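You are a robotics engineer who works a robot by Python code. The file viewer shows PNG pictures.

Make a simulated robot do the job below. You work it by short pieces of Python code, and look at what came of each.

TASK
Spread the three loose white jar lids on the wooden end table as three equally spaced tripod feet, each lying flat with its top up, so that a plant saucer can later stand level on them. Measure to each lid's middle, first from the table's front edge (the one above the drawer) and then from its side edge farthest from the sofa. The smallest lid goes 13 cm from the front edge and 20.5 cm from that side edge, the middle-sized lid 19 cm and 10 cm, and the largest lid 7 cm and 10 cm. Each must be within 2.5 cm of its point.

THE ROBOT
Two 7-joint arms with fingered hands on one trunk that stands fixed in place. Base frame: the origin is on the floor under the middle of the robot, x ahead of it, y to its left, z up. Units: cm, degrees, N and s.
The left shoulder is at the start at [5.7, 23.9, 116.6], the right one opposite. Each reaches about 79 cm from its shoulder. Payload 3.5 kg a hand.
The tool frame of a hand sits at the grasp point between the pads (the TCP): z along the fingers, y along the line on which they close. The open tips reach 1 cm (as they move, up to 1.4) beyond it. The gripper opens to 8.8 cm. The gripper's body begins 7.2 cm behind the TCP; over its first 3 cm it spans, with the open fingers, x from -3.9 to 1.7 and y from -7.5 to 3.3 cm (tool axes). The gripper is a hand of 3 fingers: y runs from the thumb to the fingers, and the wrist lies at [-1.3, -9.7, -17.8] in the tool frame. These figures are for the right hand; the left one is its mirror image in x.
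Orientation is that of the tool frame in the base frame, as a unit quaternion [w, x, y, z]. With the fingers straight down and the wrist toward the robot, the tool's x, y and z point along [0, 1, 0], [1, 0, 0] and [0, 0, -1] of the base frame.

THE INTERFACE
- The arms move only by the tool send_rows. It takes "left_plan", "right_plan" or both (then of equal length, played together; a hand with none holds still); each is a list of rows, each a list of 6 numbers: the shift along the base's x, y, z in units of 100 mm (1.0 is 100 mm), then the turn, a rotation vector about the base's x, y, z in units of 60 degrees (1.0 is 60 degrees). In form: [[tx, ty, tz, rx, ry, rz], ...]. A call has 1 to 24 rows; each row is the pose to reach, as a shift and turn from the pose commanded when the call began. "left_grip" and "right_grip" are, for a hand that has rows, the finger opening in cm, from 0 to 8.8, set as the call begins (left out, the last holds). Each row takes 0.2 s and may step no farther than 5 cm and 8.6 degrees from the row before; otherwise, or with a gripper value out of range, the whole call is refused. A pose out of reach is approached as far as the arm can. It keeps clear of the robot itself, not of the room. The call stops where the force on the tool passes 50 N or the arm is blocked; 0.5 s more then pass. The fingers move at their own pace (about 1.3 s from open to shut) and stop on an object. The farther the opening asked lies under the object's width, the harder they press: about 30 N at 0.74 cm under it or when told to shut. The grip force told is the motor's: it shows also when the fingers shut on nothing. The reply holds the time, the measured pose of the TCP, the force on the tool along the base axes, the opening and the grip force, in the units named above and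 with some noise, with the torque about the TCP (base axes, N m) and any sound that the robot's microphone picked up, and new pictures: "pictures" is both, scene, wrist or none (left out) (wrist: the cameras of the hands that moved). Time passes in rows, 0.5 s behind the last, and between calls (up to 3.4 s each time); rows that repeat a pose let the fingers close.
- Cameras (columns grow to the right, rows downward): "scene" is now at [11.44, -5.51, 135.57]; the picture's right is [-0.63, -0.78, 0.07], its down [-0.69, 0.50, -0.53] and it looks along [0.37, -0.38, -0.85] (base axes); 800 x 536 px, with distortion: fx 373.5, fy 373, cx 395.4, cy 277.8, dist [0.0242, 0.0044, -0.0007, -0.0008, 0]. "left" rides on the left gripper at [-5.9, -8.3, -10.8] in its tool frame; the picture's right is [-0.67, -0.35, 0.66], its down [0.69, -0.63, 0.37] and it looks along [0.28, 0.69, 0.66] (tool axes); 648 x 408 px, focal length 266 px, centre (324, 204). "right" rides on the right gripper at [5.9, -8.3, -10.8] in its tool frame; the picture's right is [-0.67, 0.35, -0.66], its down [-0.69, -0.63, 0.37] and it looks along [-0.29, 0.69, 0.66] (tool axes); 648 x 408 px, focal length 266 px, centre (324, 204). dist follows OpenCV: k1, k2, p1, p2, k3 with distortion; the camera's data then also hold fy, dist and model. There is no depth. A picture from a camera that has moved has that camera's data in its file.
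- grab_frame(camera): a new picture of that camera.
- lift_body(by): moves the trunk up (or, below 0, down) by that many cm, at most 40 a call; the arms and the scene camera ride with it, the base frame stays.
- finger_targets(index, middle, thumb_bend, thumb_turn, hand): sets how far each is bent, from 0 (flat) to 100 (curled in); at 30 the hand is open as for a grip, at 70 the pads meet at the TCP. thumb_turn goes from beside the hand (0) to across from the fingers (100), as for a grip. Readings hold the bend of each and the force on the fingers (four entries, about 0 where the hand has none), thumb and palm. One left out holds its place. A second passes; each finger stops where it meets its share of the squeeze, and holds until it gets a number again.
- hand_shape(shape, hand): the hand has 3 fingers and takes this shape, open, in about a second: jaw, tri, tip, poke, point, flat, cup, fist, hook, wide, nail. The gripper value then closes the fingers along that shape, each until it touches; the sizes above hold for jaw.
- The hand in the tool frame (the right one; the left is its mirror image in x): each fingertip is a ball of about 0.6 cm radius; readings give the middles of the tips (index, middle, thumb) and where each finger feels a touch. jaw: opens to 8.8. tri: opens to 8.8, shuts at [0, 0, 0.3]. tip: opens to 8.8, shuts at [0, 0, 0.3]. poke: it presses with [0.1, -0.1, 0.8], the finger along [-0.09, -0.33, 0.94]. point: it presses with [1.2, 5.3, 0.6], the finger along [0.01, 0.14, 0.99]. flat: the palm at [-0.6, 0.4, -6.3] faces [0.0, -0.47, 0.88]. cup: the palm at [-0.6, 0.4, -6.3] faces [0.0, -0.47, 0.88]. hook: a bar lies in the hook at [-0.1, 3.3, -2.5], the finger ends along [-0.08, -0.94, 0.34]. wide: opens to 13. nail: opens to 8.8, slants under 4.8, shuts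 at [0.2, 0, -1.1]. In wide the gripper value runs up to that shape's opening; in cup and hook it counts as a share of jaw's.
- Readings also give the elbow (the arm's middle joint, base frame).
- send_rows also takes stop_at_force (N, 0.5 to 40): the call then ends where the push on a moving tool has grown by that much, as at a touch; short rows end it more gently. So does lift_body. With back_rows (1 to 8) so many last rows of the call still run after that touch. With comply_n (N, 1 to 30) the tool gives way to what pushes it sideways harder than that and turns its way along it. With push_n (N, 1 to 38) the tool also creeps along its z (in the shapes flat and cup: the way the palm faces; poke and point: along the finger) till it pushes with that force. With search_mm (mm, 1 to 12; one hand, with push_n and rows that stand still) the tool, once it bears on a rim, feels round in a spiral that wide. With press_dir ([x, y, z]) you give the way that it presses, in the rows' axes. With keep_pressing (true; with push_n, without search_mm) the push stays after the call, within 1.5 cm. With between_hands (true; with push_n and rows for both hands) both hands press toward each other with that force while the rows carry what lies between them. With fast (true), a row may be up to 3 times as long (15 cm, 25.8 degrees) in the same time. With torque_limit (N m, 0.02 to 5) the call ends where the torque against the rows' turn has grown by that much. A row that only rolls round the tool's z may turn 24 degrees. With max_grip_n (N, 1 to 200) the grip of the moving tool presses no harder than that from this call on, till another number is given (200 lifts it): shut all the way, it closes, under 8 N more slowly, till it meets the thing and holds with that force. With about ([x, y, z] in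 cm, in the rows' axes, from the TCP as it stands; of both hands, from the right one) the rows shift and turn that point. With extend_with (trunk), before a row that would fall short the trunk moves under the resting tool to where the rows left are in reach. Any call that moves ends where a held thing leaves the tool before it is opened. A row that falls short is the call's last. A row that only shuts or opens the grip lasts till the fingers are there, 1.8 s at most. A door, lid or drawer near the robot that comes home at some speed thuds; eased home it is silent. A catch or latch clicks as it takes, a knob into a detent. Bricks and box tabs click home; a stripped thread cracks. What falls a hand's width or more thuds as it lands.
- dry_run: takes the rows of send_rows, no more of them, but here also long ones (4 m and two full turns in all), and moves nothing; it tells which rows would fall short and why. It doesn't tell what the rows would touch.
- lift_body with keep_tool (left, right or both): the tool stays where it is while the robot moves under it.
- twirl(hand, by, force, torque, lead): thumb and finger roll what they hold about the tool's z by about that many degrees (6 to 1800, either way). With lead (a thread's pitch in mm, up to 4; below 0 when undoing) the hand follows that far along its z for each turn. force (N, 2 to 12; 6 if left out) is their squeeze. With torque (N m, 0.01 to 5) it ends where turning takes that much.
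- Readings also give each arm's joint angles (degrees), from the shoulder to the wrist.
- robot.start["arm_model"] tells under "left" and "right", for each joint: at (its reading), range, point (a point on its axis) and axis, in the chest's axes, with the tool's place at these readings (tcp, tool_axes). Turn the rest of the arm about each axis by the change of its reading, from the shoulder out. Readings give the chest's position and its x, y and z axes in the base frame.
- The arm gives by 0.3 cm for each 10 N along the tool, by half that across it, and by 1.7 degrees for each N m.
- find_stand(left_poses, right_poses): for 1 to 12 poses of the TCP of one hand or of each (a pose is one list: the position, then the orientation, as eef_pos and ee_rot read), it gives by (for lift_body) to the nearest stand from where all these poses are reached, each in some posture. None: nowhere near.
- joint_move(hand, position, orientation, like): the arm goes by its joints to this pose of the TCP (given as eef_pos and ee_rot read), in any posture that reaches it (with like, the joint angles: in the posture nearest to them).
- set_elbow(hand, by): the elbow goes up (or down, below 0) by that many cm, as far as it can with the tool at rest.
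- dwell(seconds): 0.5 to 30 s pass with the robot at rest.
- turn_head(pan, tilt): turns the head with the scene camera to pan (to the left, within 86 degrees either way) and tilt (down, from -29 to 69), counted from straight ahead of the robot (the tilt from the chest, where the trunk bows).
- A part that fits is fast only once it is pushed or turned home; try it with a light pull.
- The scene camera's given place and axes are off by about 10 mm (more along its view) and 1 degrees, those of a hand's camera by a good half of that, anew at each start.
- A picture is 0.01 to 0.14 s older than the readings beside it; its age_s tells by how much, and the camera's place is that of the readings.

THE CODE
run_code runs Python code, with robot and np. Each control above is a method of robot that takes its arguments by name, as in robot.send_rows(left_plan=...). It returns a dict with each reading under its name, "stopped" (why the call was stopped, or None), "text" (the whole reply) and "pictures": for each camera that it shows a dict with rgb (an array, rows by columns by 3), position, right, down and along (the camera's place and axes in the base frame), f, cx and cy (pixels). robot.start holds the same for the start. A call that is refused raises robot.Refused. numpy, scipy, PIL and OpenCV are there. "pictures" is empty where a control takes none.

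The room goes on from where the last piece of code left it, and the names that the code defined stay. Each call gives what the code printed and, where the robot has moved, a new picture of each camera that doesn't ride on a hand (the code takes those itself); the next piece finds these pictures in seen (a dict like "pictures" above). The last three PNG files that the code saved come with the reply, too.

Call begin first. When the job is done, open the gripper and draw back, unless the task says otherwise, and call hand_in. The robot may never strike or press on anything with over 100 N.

Request:
begin()

```text
The code runs in /workdir/runs/start0.
t: 0.0
left_eef_pos: [39.59, -7.84, 86.21]
left_ee_rot: [-0.001, 0.707, 0.707, 0.0]
left_force: [0.6, -0.3, -0.3]
left_wrist_torque: [0.02, -0.02, 0.01]
left_finger_gap: 8.76
left_finger_force: 0.0
left_shape: jaw
left_bend: [30.0, 30.0, 30.0, 97.0]
left_finger forces: [0.0, 0.1, 0.0, 0.0, 0.0, 0.0]
left_fingertips: [[-0.51, 4.83, 0.13], [0.87, 4.97, 0.24], [-0.03, -5.01, 0.05]]
left_joint angles: [33.9, -6.2, -48.4, 103.3, 31.3, -130.0, 100.4]
left_elbow: [19.4, 16.92, 90.51]
right_eef_pos: [34.61, -39.33, 75.74]
right_ee_rot: [-0.001, 0.707, 0.707, -0.001]
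right_force: [-0.6, -0.5, 0.2]
right_wrist_torque: [-0.02, -0.03, 0.04]
right_finger_gap: 8.75
right_finger_force: 0.0
right_shape: jaw
right_bend: [30.0, 30.0, 30.0, 97.0]
right_finger forces: [0.1, 0.0, 0.1, 0.0, 0.1, 0.0]
right_fingertips: [[0.52, 4.92, 0.18], [-0.9, 4.98, 0.31], [0.07, -5.03, 0.05]]
right_joint angles: [-16.3, 52.3, -4.4, 117.3, 45.3, -55.9, 41.0]
right_elbow: [-2.29, -47.45, 98.65]
trunk travel left (down, up): [-24.4, 21.1]
chest position: [0.71, -0.16, 117.5]
chest axes: [[0.9928, 0.0002, -0.1196], [0.0, 1.0, 0.0018], [0.1196, -0.0018, 0.9928]]
head pan, tilt: [-39.1, 52.8]
at 0 s; pictures: scene
```

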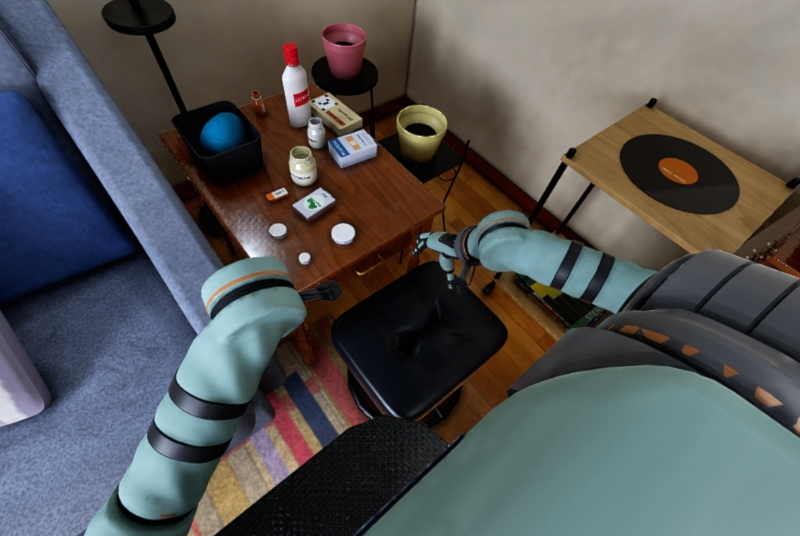

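```python
from PIL import Image
import cv2
print(robot.start.keys())
def save(p,name,crop=None,scale=1):
    im=Image.fromarray(np.asarray(p['rgb']).astype(np.uint8))
    if crop: im=im.crop(crop)
    if scale!=1: im=im.resize((int(im.width*scale),int(im.height*scale)),Image.LANCZOS)
    im.save(name)
r=robot.grab_frame(camera='scene')
print(r.keys())
S0=r['pictures']['scene']
print({k:v for k,v in S0.items() if k!='rgb'})
save(S0,'s.png',(140,20,500,380),3)
L0=robot.grab_frame(camera='left')['pictures']['left']
R0=robot.grab_frame(camera='right')['pictures']['right']
print({k:v for k,v in L0.items() if k!='rgb'})
print({k:v for k,v in R0.items() if k!='rgb'})
save(L0,'l.png',scale=2);save(R0,'r.png',scale=2)
print(robot.start['arm_model'])
```

```text
dict_keys(['stopped', 'text', 't', 'left_eef_pos', 'left_ee_rot', 'left_force', 'left_wrist_torque', 'left_finger_gap', 'left_finger_force', 'left_shape', 'left_bend', 'left_finger forces', 'left_fingertips', 'left_joint angles', 'left_elbow', 'right_eef_pos', 'right_ee_rot', 'right_force', 'right_wrist_torque', 'right_finger_gap', 'right_finger_force', 'right_shape', 'right_bend', 'right_finger forces', 'right_fingertips', 'right_joint angles', 'right_elbow', 'trunk travel left (down, up)', 'chest position', 'chest axes', 'head pan, tilt', 'pictures', 'arm_model'])
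dict_keys(['stopped', 'text', 'taken', 'pictures'])
{'position': array([ 11.44,  -5.51, 135.57]), 'right': array([-0.6266, -0.7758,  0.0741]), 'down': array([-0.6858,  0.5037, -0.5254]), 'along': array([ 0.3702, -0.38  , -0.8476]), 'f': 373.5, 'cx': 395.4, 'cy': 277.8, 'fy': 373.0, 'dist': array([ 0.0242,  0.0044, -0.0007, -0.0008,  0.    ]), 'model': 'radial', 'age_s': 0.037}
{'position': array([ 31.43, -13.65,  96.97]), 'right': array([-0.3508, -0.6681, -0.6562]), 'down': array([-0.6296,  0.687 , -0.3627]), 'along': array([ 0.6932,  0.2859, -0.6617]), 'f': 266.0, 'cx': 324.0, 'cy': 204.0, 'age_s': 0.043}
{'position': array([ 26.3 , -33.15,  86.41]), 'right': array([ 0.3508, -0.6693,  0.655 ]), 'down': array([-0.6302, -0.6861, -0.3636]), 'along': array([ 0.6927, -0.2852, -0.6625]), 'f': 266.0, 'cx': 324.0, 'cy': 204.0, 'age_s': 0.033}
{'left': {'at': [33.88, -6.19, -48.37, 103.28, 31.26, -130.04, 100.37], 'range': [[-66.0, 170.0], [-23.0, 147.0], [-147.0, 147.0], [2.0, 144.0], [-164.0, 164.0], [-164.0, 164.0], [-172.0, 172.0]], 'point': [[3.91, 17.51, -0.72], [5.02, 24.14, -0.41], [9.66, 22.74, -8.04], [21.58, 17.05, -24.71], [25.63, 8.93, -21.6], [30.64, -6.21, -10.48], [34.45, -6.22, -14.45]], 'axis': [[0.0002, -0.9559, -0.2938], [0.8294, -0.164, 0.5341], [-0.5129, 0.1554, 0.8443], [-0.767, -0.5246, -0.3695], [-0.2574, 0.779, -0.5717], [-0.9606, 0.1557, -0.2303], [-0.6932, 0.0019, 0.7208]], 'slides': [False, False, False, False, False, False, False], 'tcp': [42.38, -7.52, -26.97], 'tool_axes': [[0.0003, 1.0, -0.0023], [0.9928, 0.0, 0.1198], [0.1198, -0.0023, -0.9928]]}, 'right': {'at': [-16.3, 52.33, -4.45, 117.31, 45.31, -55.86, 40.98], 'range': [[-66.0, 170.0], [-23.0, 147.0], [-147.0, 147.0], [2.0, 144.0], [-164.0, 164.0], [-164.0, 164.0], [-172.0, 172.0]], 'point':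 [[3.9, -17.1, -0.66], [3.34, -23.81, -0.57], [1.28, -30.88, -5.8], [-0.82, -47.49, -18.94], [8.49, -46.55, -21.07], [26.85, -40.18, -21.54], [30.66, -40.19, -25.5]], 'axis': [[-0.0006, -0.9548, 0.2972], [-0.9602, 0.0836, 0.2666], [-0.2289, -0.7828, -0.5787], [0.2343, -0.6213, 0.7478], [0.9445, 0.3275, -0.0239], [0.7568, -0.6528, 0.035], [0.6928, -0.0018, -0.7212]], 'slides': [False, False, False, False, False, False, False], 'tcp': [38.59, -38.96, -38.04], 'tool_axes': [[-0.0011, 1.0, -0.0035], [0.9929, 0.0015, 0.1193], [0.1193, -0.0034, -0.9929]]}}
at 0 s; pictures: s.png, l.png, r.png
```

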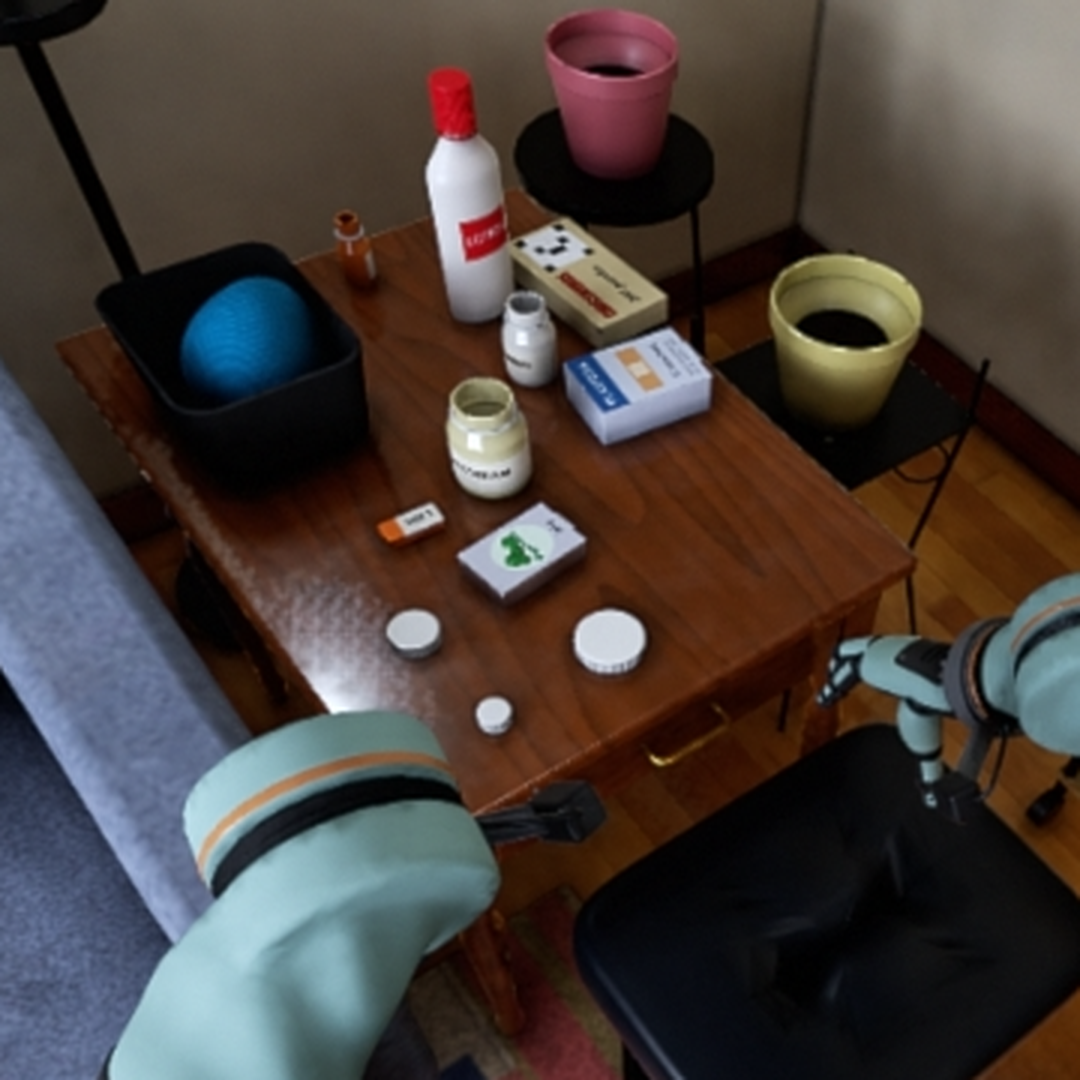

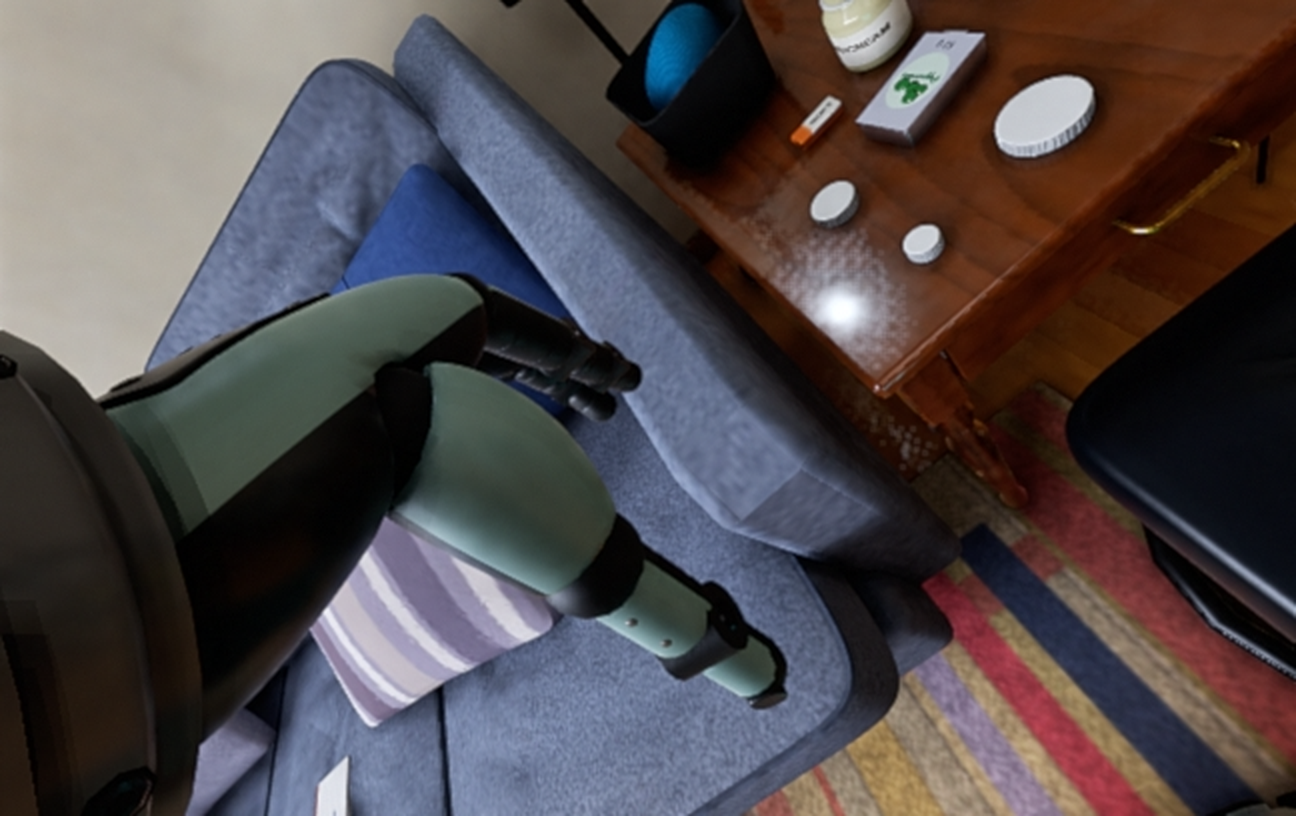

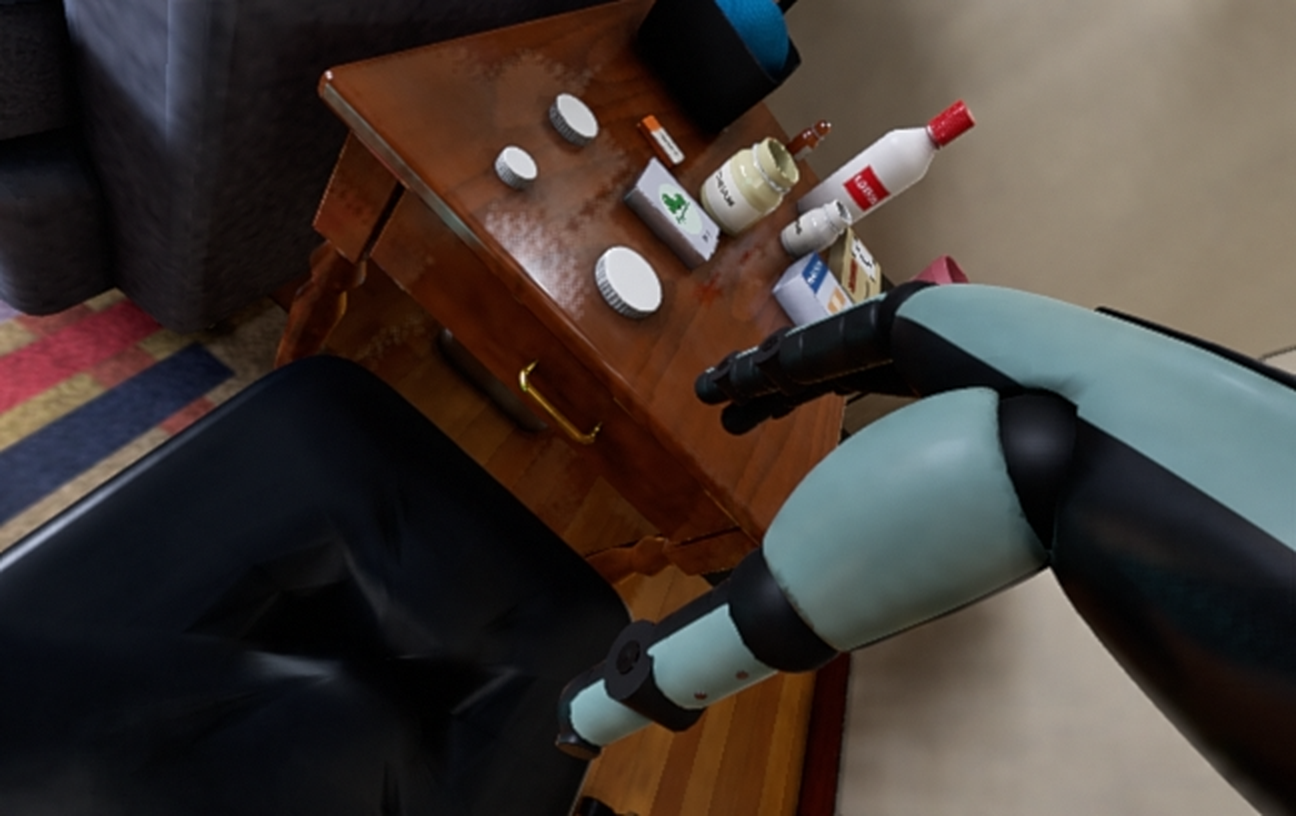

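```python
from scipy.spatial.transform import Rotation as Rot
def ray(p,uv):
    u,v=uv
    if 'dist' in p and p['dist'] is not None:
        K=np.array([[p['f'],0,p['cx']],[0,p.get('fy',p['f']),p['cy']],[0,0,1]])
        x,y=cv2.undistortPoints(np.array([[[u,v]]],float),K,np.array(p['dist'],float))[0,0]
    else:
        x,y=(u-p['cx'])/p['f'],(v-p['cy'])/p['f']
    d=x*np.array(p['right'])+y*np.array(p['down'])+np.array(p['along'])
    return np.array(p['position'],float),d/np.linalg.norm(d)
def tri(obs):
    A=np.zeros((3,3));b=np.zeros(3);rs=[]
    for p,uv in obs:
        o,d=ray(p,uv);M=np.eye(3)-np.outer(d,d);A+=M;b+=M@o;rs.append((o,M))
    X=np.linalg.solve(A,b)
    return X.round(2),[round(float(np.linalg.norm(M@(X-o))),2) for o,M in rs]
def onz(p,uv,z):
    o,d=ray(p,uv);return o+d*(z-o[2])/d[2]
def proj(p,X):
    X=np.atleast_2d(X)-np.array(p['position'])
    c=np.stack([X@p['right'],X@p['down'],X@p['along']],1)
    x,y=c[:,0]/c[:,2],c[:,1]/c[:,2]
    if 'dist' in p and p['dist'] is not None:
        k1,k2,p1,p2,k3=p['dist'];r2=x*x+y*y;k=1+k1*r2+k2*r2**2+k3*r2**3
        x,y=x*k+2*p1*x*y+p2*(r2+2*x*x),y*k+p1*(r2+2*y*y)+2*p2*x*y
    return np.stack([x*p['f']+p['cx'],y*p.get('fy',p['f'])+p['cy']],1)
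def un(u,v,s,o=(0,0)): return ((u+.5)/s-.5+o[0],(v+.5)/s-.5+o[1])
sc=lambda u,v:(S0,un(u,v,3,(140,20)))
lc=lambda u,v:(L0,un(u,v,2)); rc=lambda u,v:(R0,un(u,v,2))
for n,o in dict(small=[sc(494,712),lc(921,241),rc(517,163)],mid=[sc(413,629),lc(832,201),rc(576,116)],large=[sc(610,636),lc(1043,112),rc(632,280)],FL=[lc(880,388),rc(327,75)],BL=[sc(56,345),lc(617,143)]).items():
    print(n,tri(o), tri(o[-2:]))
```

```text
small (array([ 61.71, -25.23,  60.16]), [0.24, 0.51, 0.28]) (array([ 61.32, -25.21,  60.37]), [0.38, 0.38])
mid (array([ 72.77, -24.38,  60.11]), [0.27, 0.65, 0.41]) (array([ 71.97, -24.39,  60.52]), [0.5, 0.5])
large (array([ 62.97, -37.33,  59.82]), [0.25, 0.61, 0.39]) (array([ 62.44, -37.19,  60.13]), [0.48, 0.48])
FL (array([ 54.63, -15.08,  59.17]), [0.32, 0.32]) (array([ 54.63, -15.08,  59.17]), [0.32, 0.32])
BL (array([130.34, -15.41,  54.49]), [0.09, 0.09]) (array([130.34, -15.41,  54.49]), [0.09, 0.09])
at 0 s; pictures: none, as the robot has not moved
```

```python
def ortho(p,z,xr=(45,125),yr=(-70,-5),s=12):
    xs=np.arange(xr[1],xr[0],-1/s);ys=np.arange(yr[1],yr[0],-1/s)
    X,Y=np.meshgrid(xs,ys,indexing='ij')
    P=np.stack([X.ravel(),Y.ravel(),np.full(X.size,z)],1)
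    uv=proj(p,P).astype(np.float32)
    back=((P-p['position'])@p['along'])<1
    uv[back]=-10
    im=cv2.remap(np.asarray(p['rgb']).astype(np.uint8),uv[:,0].reshape(X.shape),uv[:,1].reshape(X.shape),cv2.INTER_CUBIC)
    im=np.ascontiguousarray(im)
    ov=im.copy()
    for x in range(int(np.ceil(xr[0]/5)*5),int(xr[1])+1,5):
        r=int(round((xr[1]-x)*s));cv2.line(ov,(0,r),(im.shape[1],r),(0,255,0),1);cv2.putText(im,str(x),(2,r-2),0,0.45,(255,255,0),1);cv2.putText(ov,str(x),(2,r-2),0,0.45,(255,255,0),1)
    for y in range(int(np.ceil(yr[0]/5)*5),int(yr[1])+1,5):
        c=int(round((yr[1]-y)*s));cv2.line(ov,(c,0),(c,im.shape[0]),(0,255,0),1);cv2.putText(im,str(y),(c+2,12),0,0.45,(255,255,0),1);cv2.putText(ov,str(y),(c+2,12),0,0.45,(255,255,0),1)
    return cv2.addWeighted(im,0.75,ov,0.25,0)
for n,p in dict(s=S0,l=L0,r=R0).items():
    Image.fromarray(ortho(p,58.8)).save(n+'.png')
for uv in [(915,556),(56,345),(520,187)]:
    print(onz(*sc(*uv),58.8))
```

```text
[ 55.41409678 -66.0916929   58.8       ]
[124.05969726 -14.96077747  58.8       ]
[123.69052936 -66.92547462  58.8       ]
at 0 s; pictures: s.png, l.png, r.png
```

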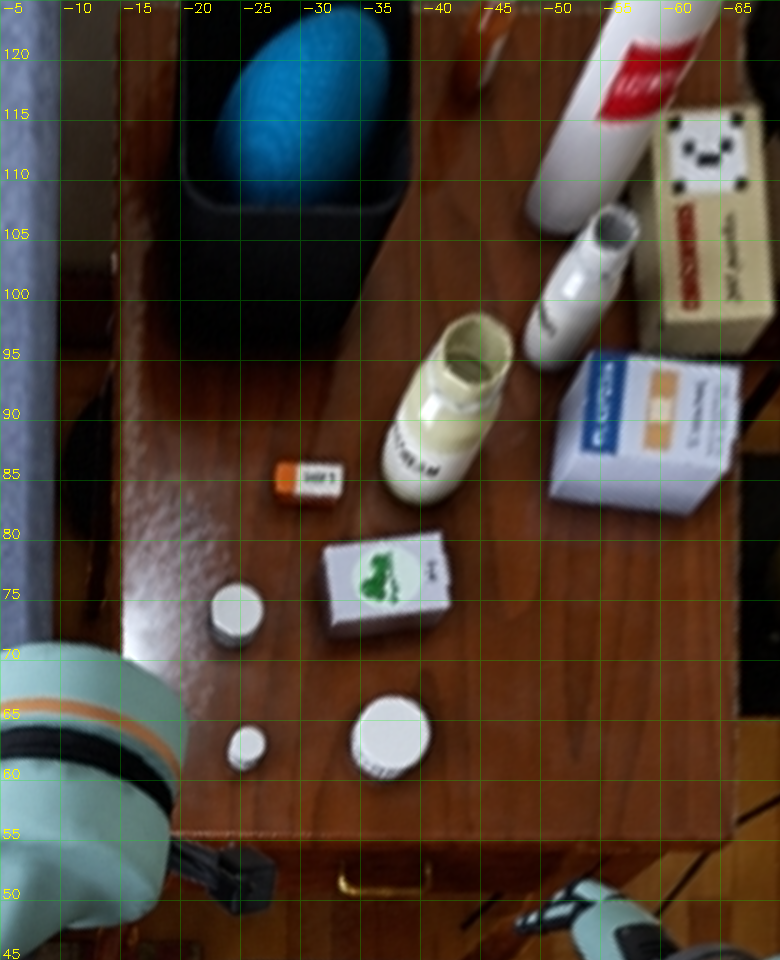

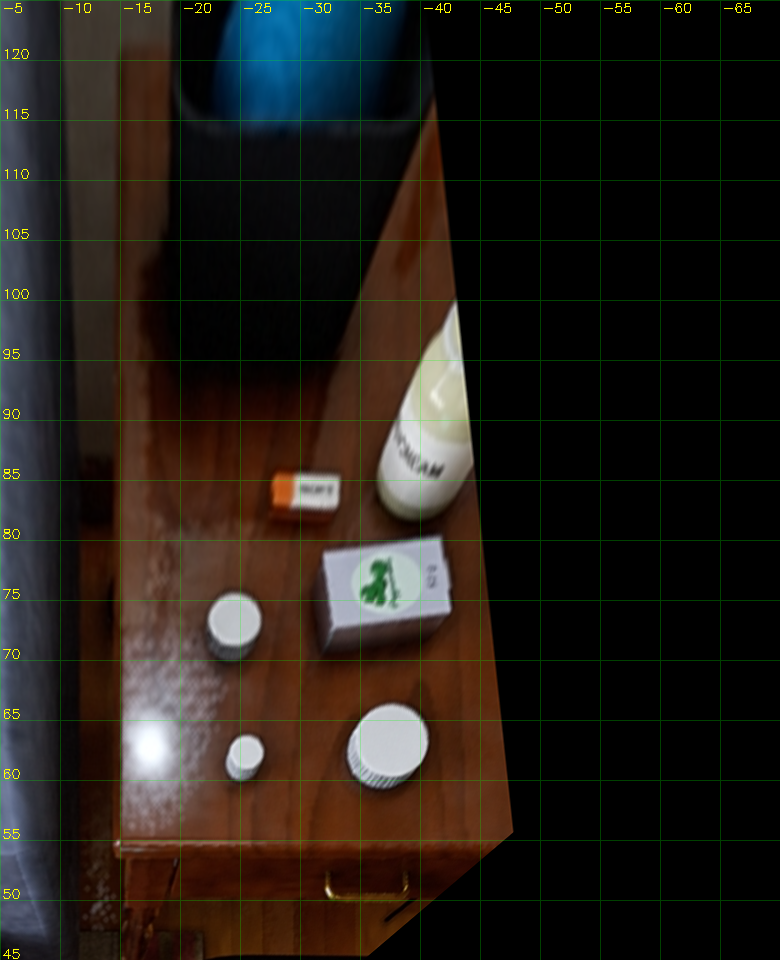

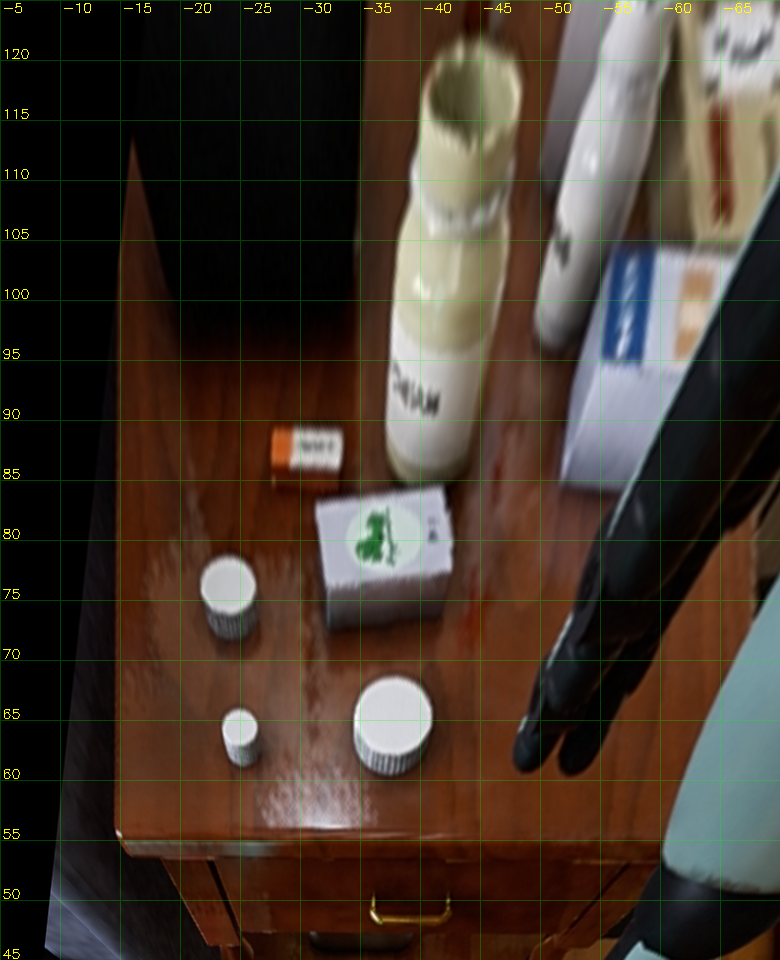

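```python
def q2R(q): return Rot.from_quat([q[1],q[2],q[3],q[0]])
def R2q(R):
    q=R.as_quat();return [float(q[3]),float(q[0]),float(q[1]),float(q[2])]
R_down=Rot.from_matrix(np.array([[0,1,0],[1,0,0],[0,0,-1]]).T)
def Rd(yaw=0,pitch=0): return Rot.from_euler('z',yaw,degrees=True)*Rot.from_euler('y',-pitch,degrees=True)*R_down
pts=[(61.5,-25.2),(72.3,-24.4),(62.6,-37.3),(67.5,-45.8),(73.5,-56.3),(61.5,-56.3)]
for yaw in [-45,-30,-15,0,15,30]:
    poses=[[x,y,z]+R2q(Rd(yaw)) for x,y in pts for z in (59.5,68)]
    r=robot.find_stand(right_poses=poses)
    print(yaw,r['text'])
print(tri([sc(100,800),lc(740,517)]))
```

```text
-45 by: None
-30 by: None
-15 by: None
0 by: None
15 by: None
30 by: None
(array([45.95, -4.04, 83.44]), [6.55, 6.55])
at 0 s; pictures: scene
```

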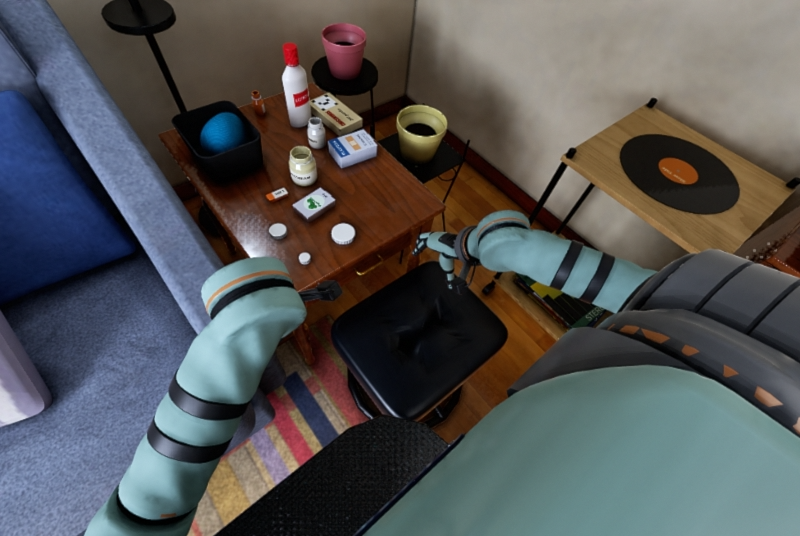

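```python
for (x,y) in pts:
    for pitch in (0,10,20,30):
        out=[]
        for yaw in (-45,-25,0,25):
            r=robot.find_stand(right_poses=[[x,y,z]+R2q(Rd(yaw,pitch)) for z in (59.5,65)])
            out.append(r.get('by'))
        print((x,y),pitch,out)
print(r)
```

```text
(61.5, -25.2) 0 [-20.0, -20.0, -20.0, -20.0]
(61.5, -25.2) 10 [-20.0, -20.0, -20.0, -20.0]
(61.5, -25.2) 20 [-20.0, -20.0, -20.0, -20.0]
(61.5, -25.2) 30 [-20.0, -20.0, -20.0, -20.0]
(72.3, -24.4) 0 [-20.0, -20.0, -20.0, -20.0]
(72.3, -24.4) 10 [-20.0, -20.0, -20.0, -20.0]
(72.3, -24.4) 20 [-20.0, -20.0, -20.0, -20.0]
(72.3, -24.4) 30 [-20.0, -20.0, -20.0, -20.0]
(62.6, -37.3) 0 [-20.0, -20.0, -20.0, -20.0]
(62.6, -37.3) 10 [-20.0, -20.0, -20.0, -20.0]
(62.6, -37.3) 20 [-20.0, -20.0, -20.0, -20.0]
(62.6, -37.3) 30 [-20.0, -20.0, -20.0, -20.0]
(67.5, -45.8) 0 [-20.0, -20.0, -20.0, -20.0]
(67.5, -45.8) 10 [-20.0, -20.0, -20.0, -20.0]
(67.5, -45.8) 20 [-20.0, -20.0, -20.0, -20.0]
(67.5, -45.8) 30 [-20.0, -20.0, -20.0, -20.0]
(73.5, -56.3) 0 [None, None, None, None]
(73.5, -56.3) 10 [None, None, None, None]
(73.5, -56.3) 20 [None, None, None, None]
(73.5, -56.3) 30 [None, None, None, None]
(61.5, -56.3) 0 [-20.0, -20.0, -20.0, None]
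(61.5, -56.3) 10 [-20.0, -20.0, -20.0, None]
(61.5, -56.3) 20 [-20.0, -20.0, -20.0, None]
(61.5, -56.3) 30 [-20.0, -20.0, -20.0, None]
{'stopped': None, 'text': 'by: None', 'by': None, 'pictures': {}}
at 0 s; pictures: scene
```

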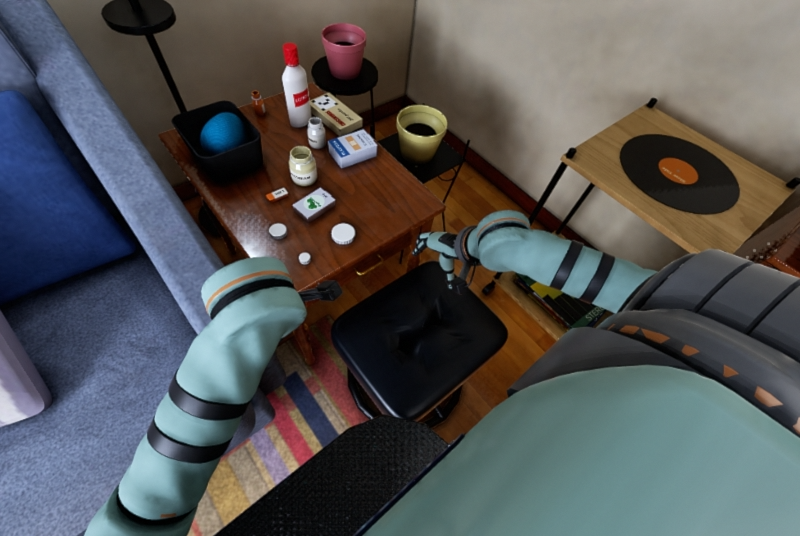

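```python
state=dict(robot.start)
def upd(r):
    for k,v in r.items():
        if k not in('pictures',): state[k]=v
    return r
def show(r,h='right'):
    print('stopped:',r.get('stopped'),'|',{k.replace(h+'_',''):r[k] for k in (h+'_eef_pos',h+'_ee_rot',h+'_force',h+'_finger_gap',h+'_finger_force',h+'_joint angles',h+'_elbow') if k in r})
cmd={h:(np.array(state[h+'_eef_pos'],float),q2R(state[h+'_ee_rot'])) for h in('left','right')}
def mkrows(h,pos=None,R=None,step=3.0,astep=6.0,n=None,hold=0):
    p0=np.array(state[h+'_eef_pos'],float);R0_=q2R(state[h+'_ee_rot'])
    d=np.zeros(3) if pos is None else np.array(pos,float)-p0
    rv=np.zeros(3) if R is None else (R*R0_.inv()).as_rotvec(degrees=True)
    if n is None: n=int(max(1,np.ceil(np.linalg.norm(d)/step),np.ceil(np.linalg.norm(rv)/astep)))
    rows=[list(np.r_[d*(i+1)/n/10,rv*(i+1)/n/60].astype(float)) for i in range(n)]
    return rows+[rows[-1]]*hold
def go(h,pos=None,R=None,step=3.0,astep=6.0,n=None,hold=0,grip=None,dry=False,**kw):
    rows=mkrows(h,pos,R,step,astep,n,hold)
    a={h+'_plan':rows}
    if dry:
        r=robot.dry_run(**a);print(r['text']);return r
    if grip is not None:a[h+'_grip']=grip
    r=upd(robot.send_rows(**a,**kw));show(r,h);return r
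go('left',(38,5,98),dry=True)
r=go('left',(38,5,98))
print(r['text'])
```

```text
every row is in reach
left fingertips at the last pose, as now bent (base frame): [[43.0, 4.6, 97.8], [43.1, 6.0, 97.7], [33.1, 5.1, 97.9]]
stopped: None | {'eef_pos': [38.04, 4.94, 97.95], 'ee_rot': [-0.001, 0.707, 0.707, 0.0], 'force': [0.5, 0.5, -0.7], 'finger_gap': 8.75, 'finger_force': 0.1, 'joint angles': [85.9, 43.3, -75.3, 135.3, 92.7, -123.9, 150.3], 'elbow': [34.97, 34.21, 116.64]}
t: 3.3
left_eef_pos: [38.04, 4.94, 97.95]
left_ee_rot: [-0.001, 0.707, 0.707, 0.0]
left_force: [0.5, 0.5, -0.7]
left_wrist_torque: [0.02, -0.02, -0.02]
left_finger_gap: 8.75
left_finger_force: 0.1
left_shape: jaw
left_bend: [30.0, 30.0, 30.0, 97.0]
left_finger forces: [0.0, 0.0, 0.1, 0.1, 0.0, 0.0]
left_fingertips: [[-0.51, 4.83, 0.13], [0.87, 4.97, 0.24], [-0.03, -5.01, 0.05]]
left_joint angles: [85.9, 43.3, -75.3, 135.3, 92.7, -123.9, 150.3]
left_elbow: [34.97, 34.21, 116.64]
right_eef_pos: [34.61, -39.32, 75.76]
right_ee_rot: [-0.002, 0.707, 0.707, -0.002]
right_force: [1.1, 1.1, -0.7]
right_wrist_torque: [0.03, -0.01, -0.03]
right_finger_gap: 8.75
right_finger_force: 0.1
right_shape: jaw
right_bend: [30.0, 30.0, 30.0, 97.0]
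right_finger forces: [0.1, 0.1, 0.0, 0.0, 0.1, 0.0]
right_fingertips: [[0.52, 4.92, 0.18], [-0.9, 4.98, 0.31], [0.07, -5.03, 0.05]]
right_joint angles: [-16.3, 52.4, -4.4, 117.2, 45.5, -55.7, 40.9]
right_elbow: [-2.29, -47.45, 98.65]
left joints allow a turn about the tool's z of: [170.0, -10.0]
trunk travel left (down, up): [-24.4, 21.1]
chest position: [0.73, -0.06, 117.7]
chest axes: [[0.9928, 0.0002, -0.1198], [-0.0001, 1.0, 0.001], [0.1198, -0.001, 0.9928]]
head pan, tilt: [-39.1, 52.8]
at 3 s; pictures: scene
```

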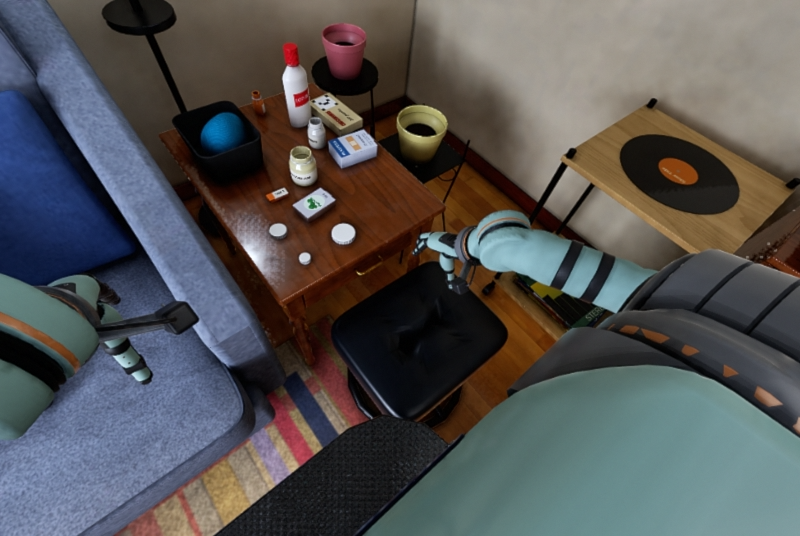

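```python
S1=seen['scene']
r=go('right',(48,-39,78))
r=upd(robot.lift_body(by=-12,keep_tool='right'))
print(r['text'])
```

```text
stopped: None | {'eef_pos': [47.67, -38.8, 77.69], 'ee_rot': [-0.002, 0.707, 0.707, -0.001], 'force': [0.9, 0.3, 0.0], 'finger_gap': 8.76, 'finger_force': 0.0, 'joint angles': [10.6, 51.2, -12.6, 99.1, 54.5, -63.8, 39.7], 'elbow': [10.04, -46.81, 97.17]}
t: 7.9
left_eef_pos: [38.24, 5.08, 85.67]
left_ee_rot: [-0.005, 0.707, 0.707, -0.005]
left_force: [0.5, 1.1, 0.3]
left_wrist_torque: [-0.01, -0.02, -0.02]
left_finger_gap: 8.75
left_finger_force: 0.1
left_shape: jaw
left_bend: [30.0, 30.0, 30.0, 97.0]
left_finger forces: [0.1, 0.0, 0.1, 0.0, 0.0, 0.1]
left_fingertips: [[-0.51, 4.83, 0.13], [0.87, 4.97, 0.24], [-0.03, -5.01, 0.05]]
left_joint angles: [121.1, 45.7, -95.6, 144.2, 93.7, -105.8, 162.5]
left_elbow: [39.26, 30.25, 114.46]
right_eef_pos: [47.96, -38.82, 77.83]
right_ee_rot: [-0.002, 0.707, 0.707, 0.0]
right_force: [0.0, -0.7, 0.3]
right_wrist_torque: [0.02, 0.0, 0.01]
right_finger_gap: 8.76
right_finger_force: 0.0
right_shape: jaw
right_bend: [30.0, 30.0, 30.0, 97.0]
right_finger forces: [0.0, 0.1, 0.1, 0.0, 0.1, 0.0]
right_fingertips: [[0.52, 4.92, 0.18], [-0.9, 4.98, 0.31], [0.07, -5.03, 0.05]]
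right_joint angles: [8.0, 69.2, 6.4, 122.5, 73.5, -79.1, 55.5]
right_elbow: [11.94, -52.0, 91.55]
trunk travel left (down, up): [-12.4, 33.1]
chest position: [5.9, -0.11, 104.51]
chest axes: [[0.9582, 0.0004, -0.2862], [0.0, 1.0, 0.0013], [0.2862, -0.0012, 0.9582]]
head pan, tilt: [-39.1, 52.8]
at 8 s; pictures: scene
```

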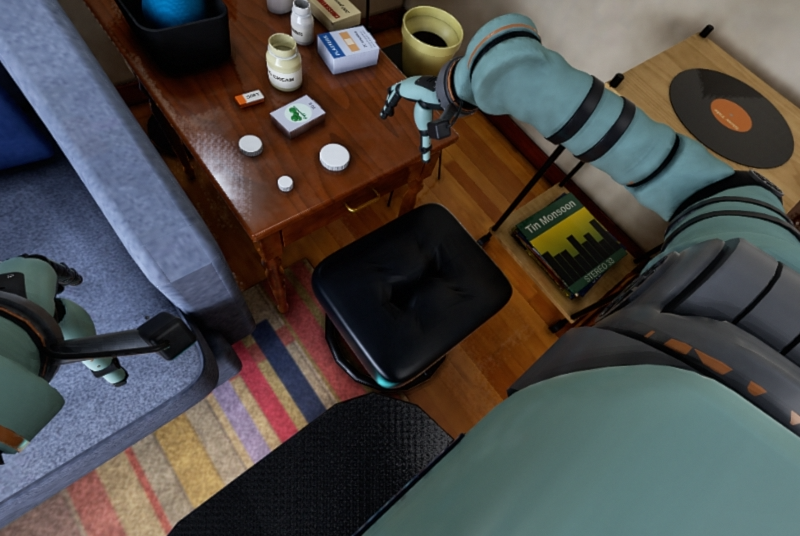

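```python
S2=seen['scene']
go('left',(55,18,88),dry=True)
r=go('left',(55,18,88))
r=go('right',(55,-39,76))
r=upd(robot.lift_body(by=-12,keep_tool='right'))
print(r['text'])
r=upd(robot.turn_head(pan=-35,tilt=28))
```

```text
every row is in reach
left fingertips at the last pose, as now bent (base frame): [[59.9, 17.5, 87.6], [60.0, 18.9, 87.5], [50.0, 18.0, 87.8]]
stopped: None | {'eef_pos': [55.02, 18.04, 88.0], 'ee_rot': [-0.005, 0.707, 0.707, -0.006], 'force': [0.2, 0.2, 0.5], 'finger_gap': 8.75, 'finger_force': 0.1, 'joint angles': [106.3, 74.5, -86.8, 121.7, 84.0, -79.6, 102.9], 'elbow': [32.49, 44.15, 111.06]}
stopped: None | {'eef_pos': [54.91, -39.05, 75.82], 'ee_rot': [-0.001, 0.707, 0.707, -0.003], 'force': [0.7, -0.2, 1.0], 'finger_gap': 8.76, 'finger_force': 0.1, 'joint angles': [25.2, 64.7, -6.1, 107.1, 71.7, -78.2, 49.6], 'elbow': [18.21, -50.12, 89.89]}
t: 13.5
left_eef_pos: [54.97, 18.02, 75.96]
left_ee_rot: [-0.003, 0.708, 0.707, -0.006]
left_force: [-0.3, 0.8, -0.3]
left_wrist_torque: [-0.04, -0.01, -0.01]
left_finger_gap: 8.75
left_finger_force: 0.0
left_shape: jaw
left_bend: [30.0, 30.0, 30.0, 97.0]
left_finger forces: [0.1, 0.1, 0.0, 0.0, 0.0, 0.1]
left_fingertips: [[-0.51, 4.83, 0.13], [0.87, 4.97, 0.24], [-0.03, -5.01, 0.05]]
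left_joint angles: [107.3, 83.3, -63.3, 136.2, 96.0, -99.9, 112.2]
left_elbow: [36.29, 46.89, 92.96]
right_eef_pos: [55.04, -39.04, 76.03]
right_ee_rot: [-0.001, 0.706, 0.708, 0.0]
right_force: [-0.8, 0.8, 1.0]
right_wrist_torque: [0.01, -0.01, -0.06]
right_finger_gap: 8.76
right_finger_force: 0.1
right_shape: jaw
right_bend: [30.0, 30.0, 30.0, 97.0]
right_finger forces: [0.0, 0.0, 0.1, 0.0, 0.0, 0.0]
right_fingertips: [[0.52, 4.92, 0.18], [-0.9, 4.98, 0.31], [0.07, -5.03, 0.05]]
right_joint angles: [19.2, 85.0, 29.1, 121.9, 99.9, -92.7, 62.1]
right_elbow: [21.05, -53.65, 84.36]
trunk travel left (down, up): [-0.4, 45.1]
chest position: [12.59, -0.08, 89.86]
chest axes: [[0.8628, 0.0003, -0.5055], [0.0, 1.0, 0.0006], [0.5055, -0.0006, 0.8628]]
head pan, tilt: [-39.1, 52.8]
at 15 s; pictures: scene
```

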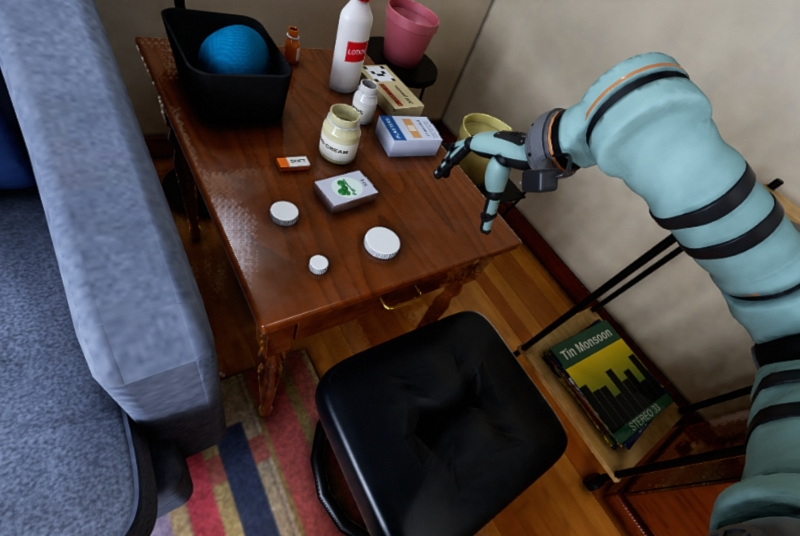

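```python
S3=seen['scene']
print('record stand corner',tri([(S1,(563,157)),(S2,(608,83))]), tri([(S1,(653,102)),(S2,(707,30))]))
for p,R in [((73.5,-56.3,59.5),Rd(0)),((73.5,-56.3,59.5),Rd(-30)),((73.5,-56.3,64),Rd(-30)),((73.5,-56.3,59.5),Rd(-30,10)),((72.3,-24.4,59.5),Rd(0)),((61.5,-56.3,59.5),Rd(0))]:
    print(p);go('right',p,R,dry=True)
R1=robot.grab_frame(camera='right')['pictures']['right']
save(R1,'r.png',scale=2)
save(S3,'s.png',(200,60,540,350),3)
Image.fromarray(ortho(S3,58.8,(45,100),(-72,-10),16)).save('o.png')
```

```text
record stand corner (array([ 41.39, -90.76,  73.58]), [0.01, 0.01]) (array([  41.46, -135.77,   72.24]), [0.05, 0.05])
(73.5, -56.3, 59.5)
every row is in reach
right fingertips at the last pose, as now bent (base frame): [[78.4, -55.9, 59.3], [78.5, -57.3, 59.2], [68.5, -56.4, 59.4]]
(73.5, -56.3, 59.5)
every row is in reach
right fingertips at the last pose, as now bent (base frame): [[78.0, -58.5, 59.3], [77.3, -59.7, 59.2], [69.1, -53.9, 59.4]]
(73.5, -56.3, 64)
every row is in reach
right fingertips at the last pose, as now bent (base frame): [[78.0, -58.5, 63.8], [77.3, -59.7, 63.7], [69.1, -53.9, 63.9]]
(73.5, -56.3, 59.5)
every row is in reach
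right fingertips at the last pose, as now bent (base frame): [[77.9, -58.4, 60.2], [77.3, -59.7, 60.1], [69.2, -54.0, 58.5]]
(72.3, -24.4, 59.5)
every row is in reach
right fingertips at the last pose, as now bent (base frame): [[77.2, -24.0, 59.3], [77.3, -25.4, 59.2], [67.3, -24.5, 59.4]]
(61.5, -56.3, 59.5)
every row is in reach
right fingertips at the last pose, as now bent (base frame): [[66.4, -55.9, 59.3], [66.5, -57.3, 59.2], [56.5, -56.4, 59.4]]
at 15 s; pictures: scene, r.png, s.png, o.png
```

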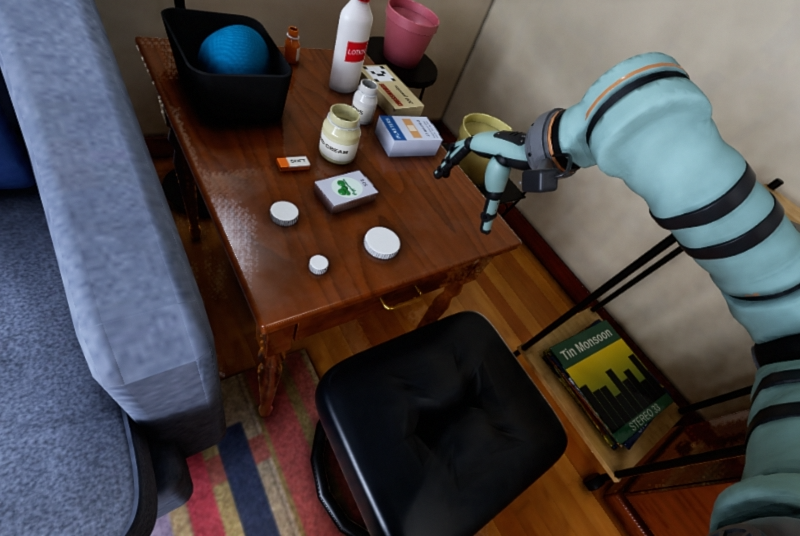

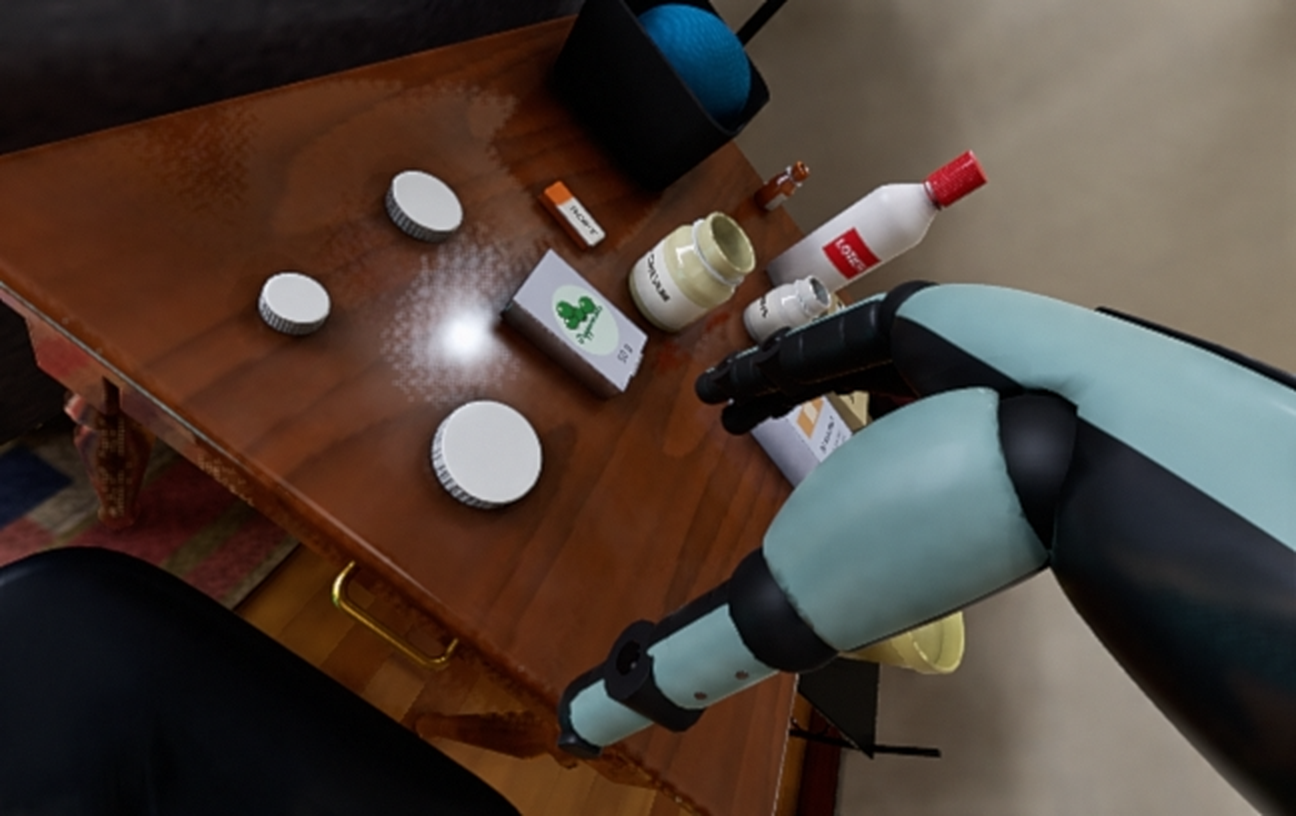

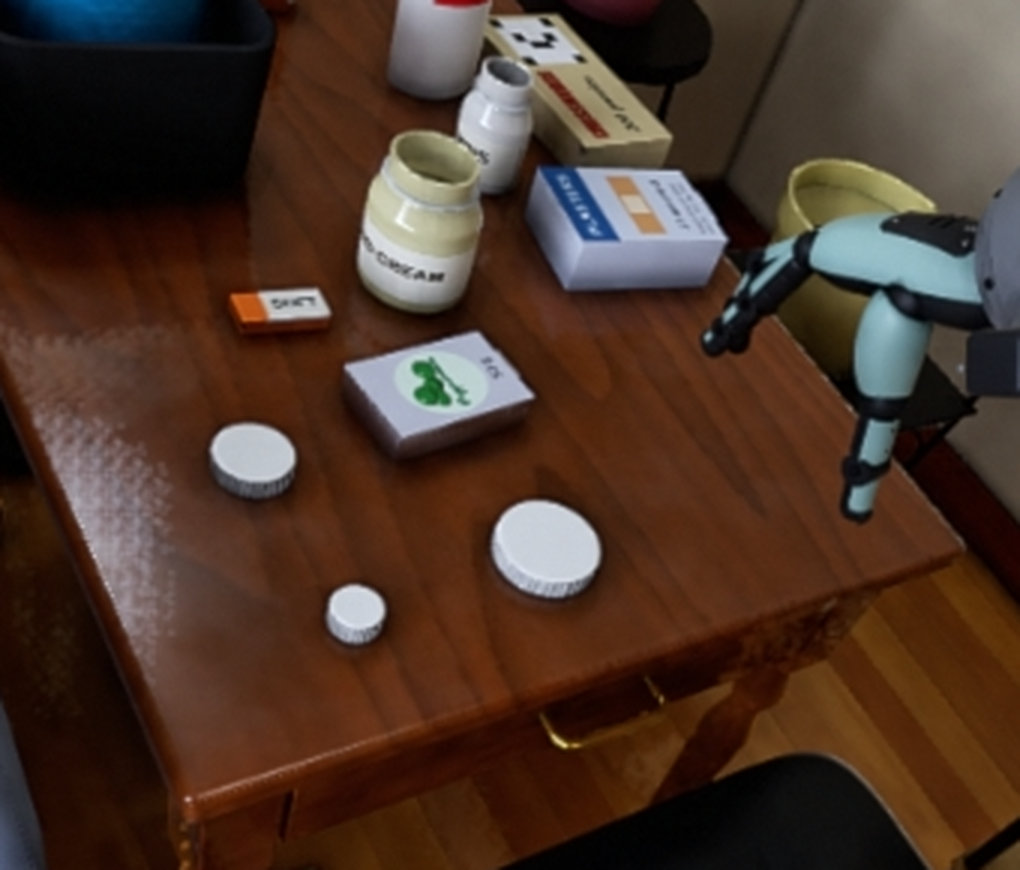

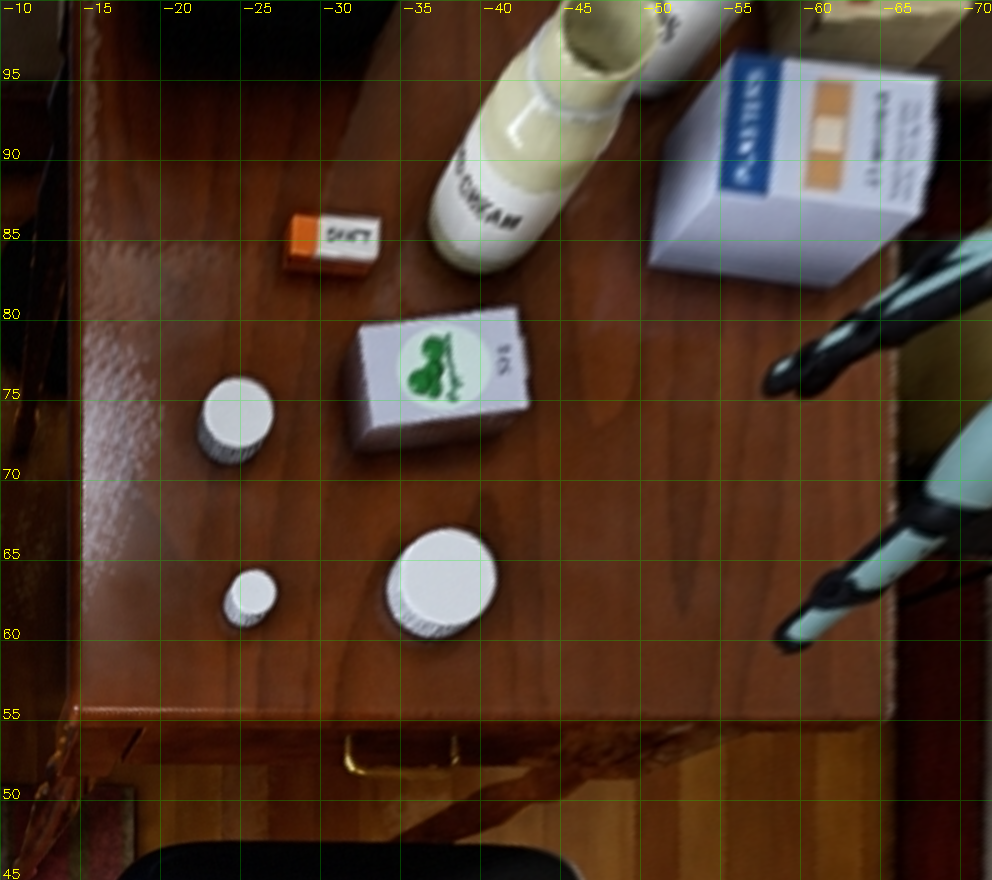

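```python
def wc(): return robot.grab_frame(camera='right')['pictures']['right']
r=go('right',(57,-62,74),Rd(0),hold=1)
R2=wc();save(R2,'r2.png',scale=2)
r=go('right',(61.5,-25.2,68),Rd(0),hold=1)
R3=wc();save(R3,'r3.png',scale=2)
Image.fromarray(ortho(R2,58.8,(45,100),(-72,-10),16)).save('o.png')
```

```text
stopped: None | {'eef_pos': [56.99, -62.05, 73.98], 'ee_rot': [-0.002, 0.706, 0.708, 0.0], 'force': [-0.3, -0.5, 0.1], 'finger_gap': 8.76, 'finger_force': 0.1, 'joint angles': [26.8, 77.6, 35.5, 75.8, 105.0, -94.6, 12.5], 'elbow': [22.3, -53.02, 80.67]}
stopped: None | {'eef_pos': [61.51, -25.34, 68.08], 'ee_rot': [0.002, 0.708, 0.706, 0.0], 'force': [-1.2, -0.1, 0.6], 'finger_gap': 8.76, 'finger_force': 0.0, 'joint angles': [60.7, 67.7, -20.3, 121.5, 79.6, -103.8, 84.6], 'elbow': [33.7, -47.6, 77.25]}
at 21 s; pictures: scene, r2.png, r3.png, o.png
```

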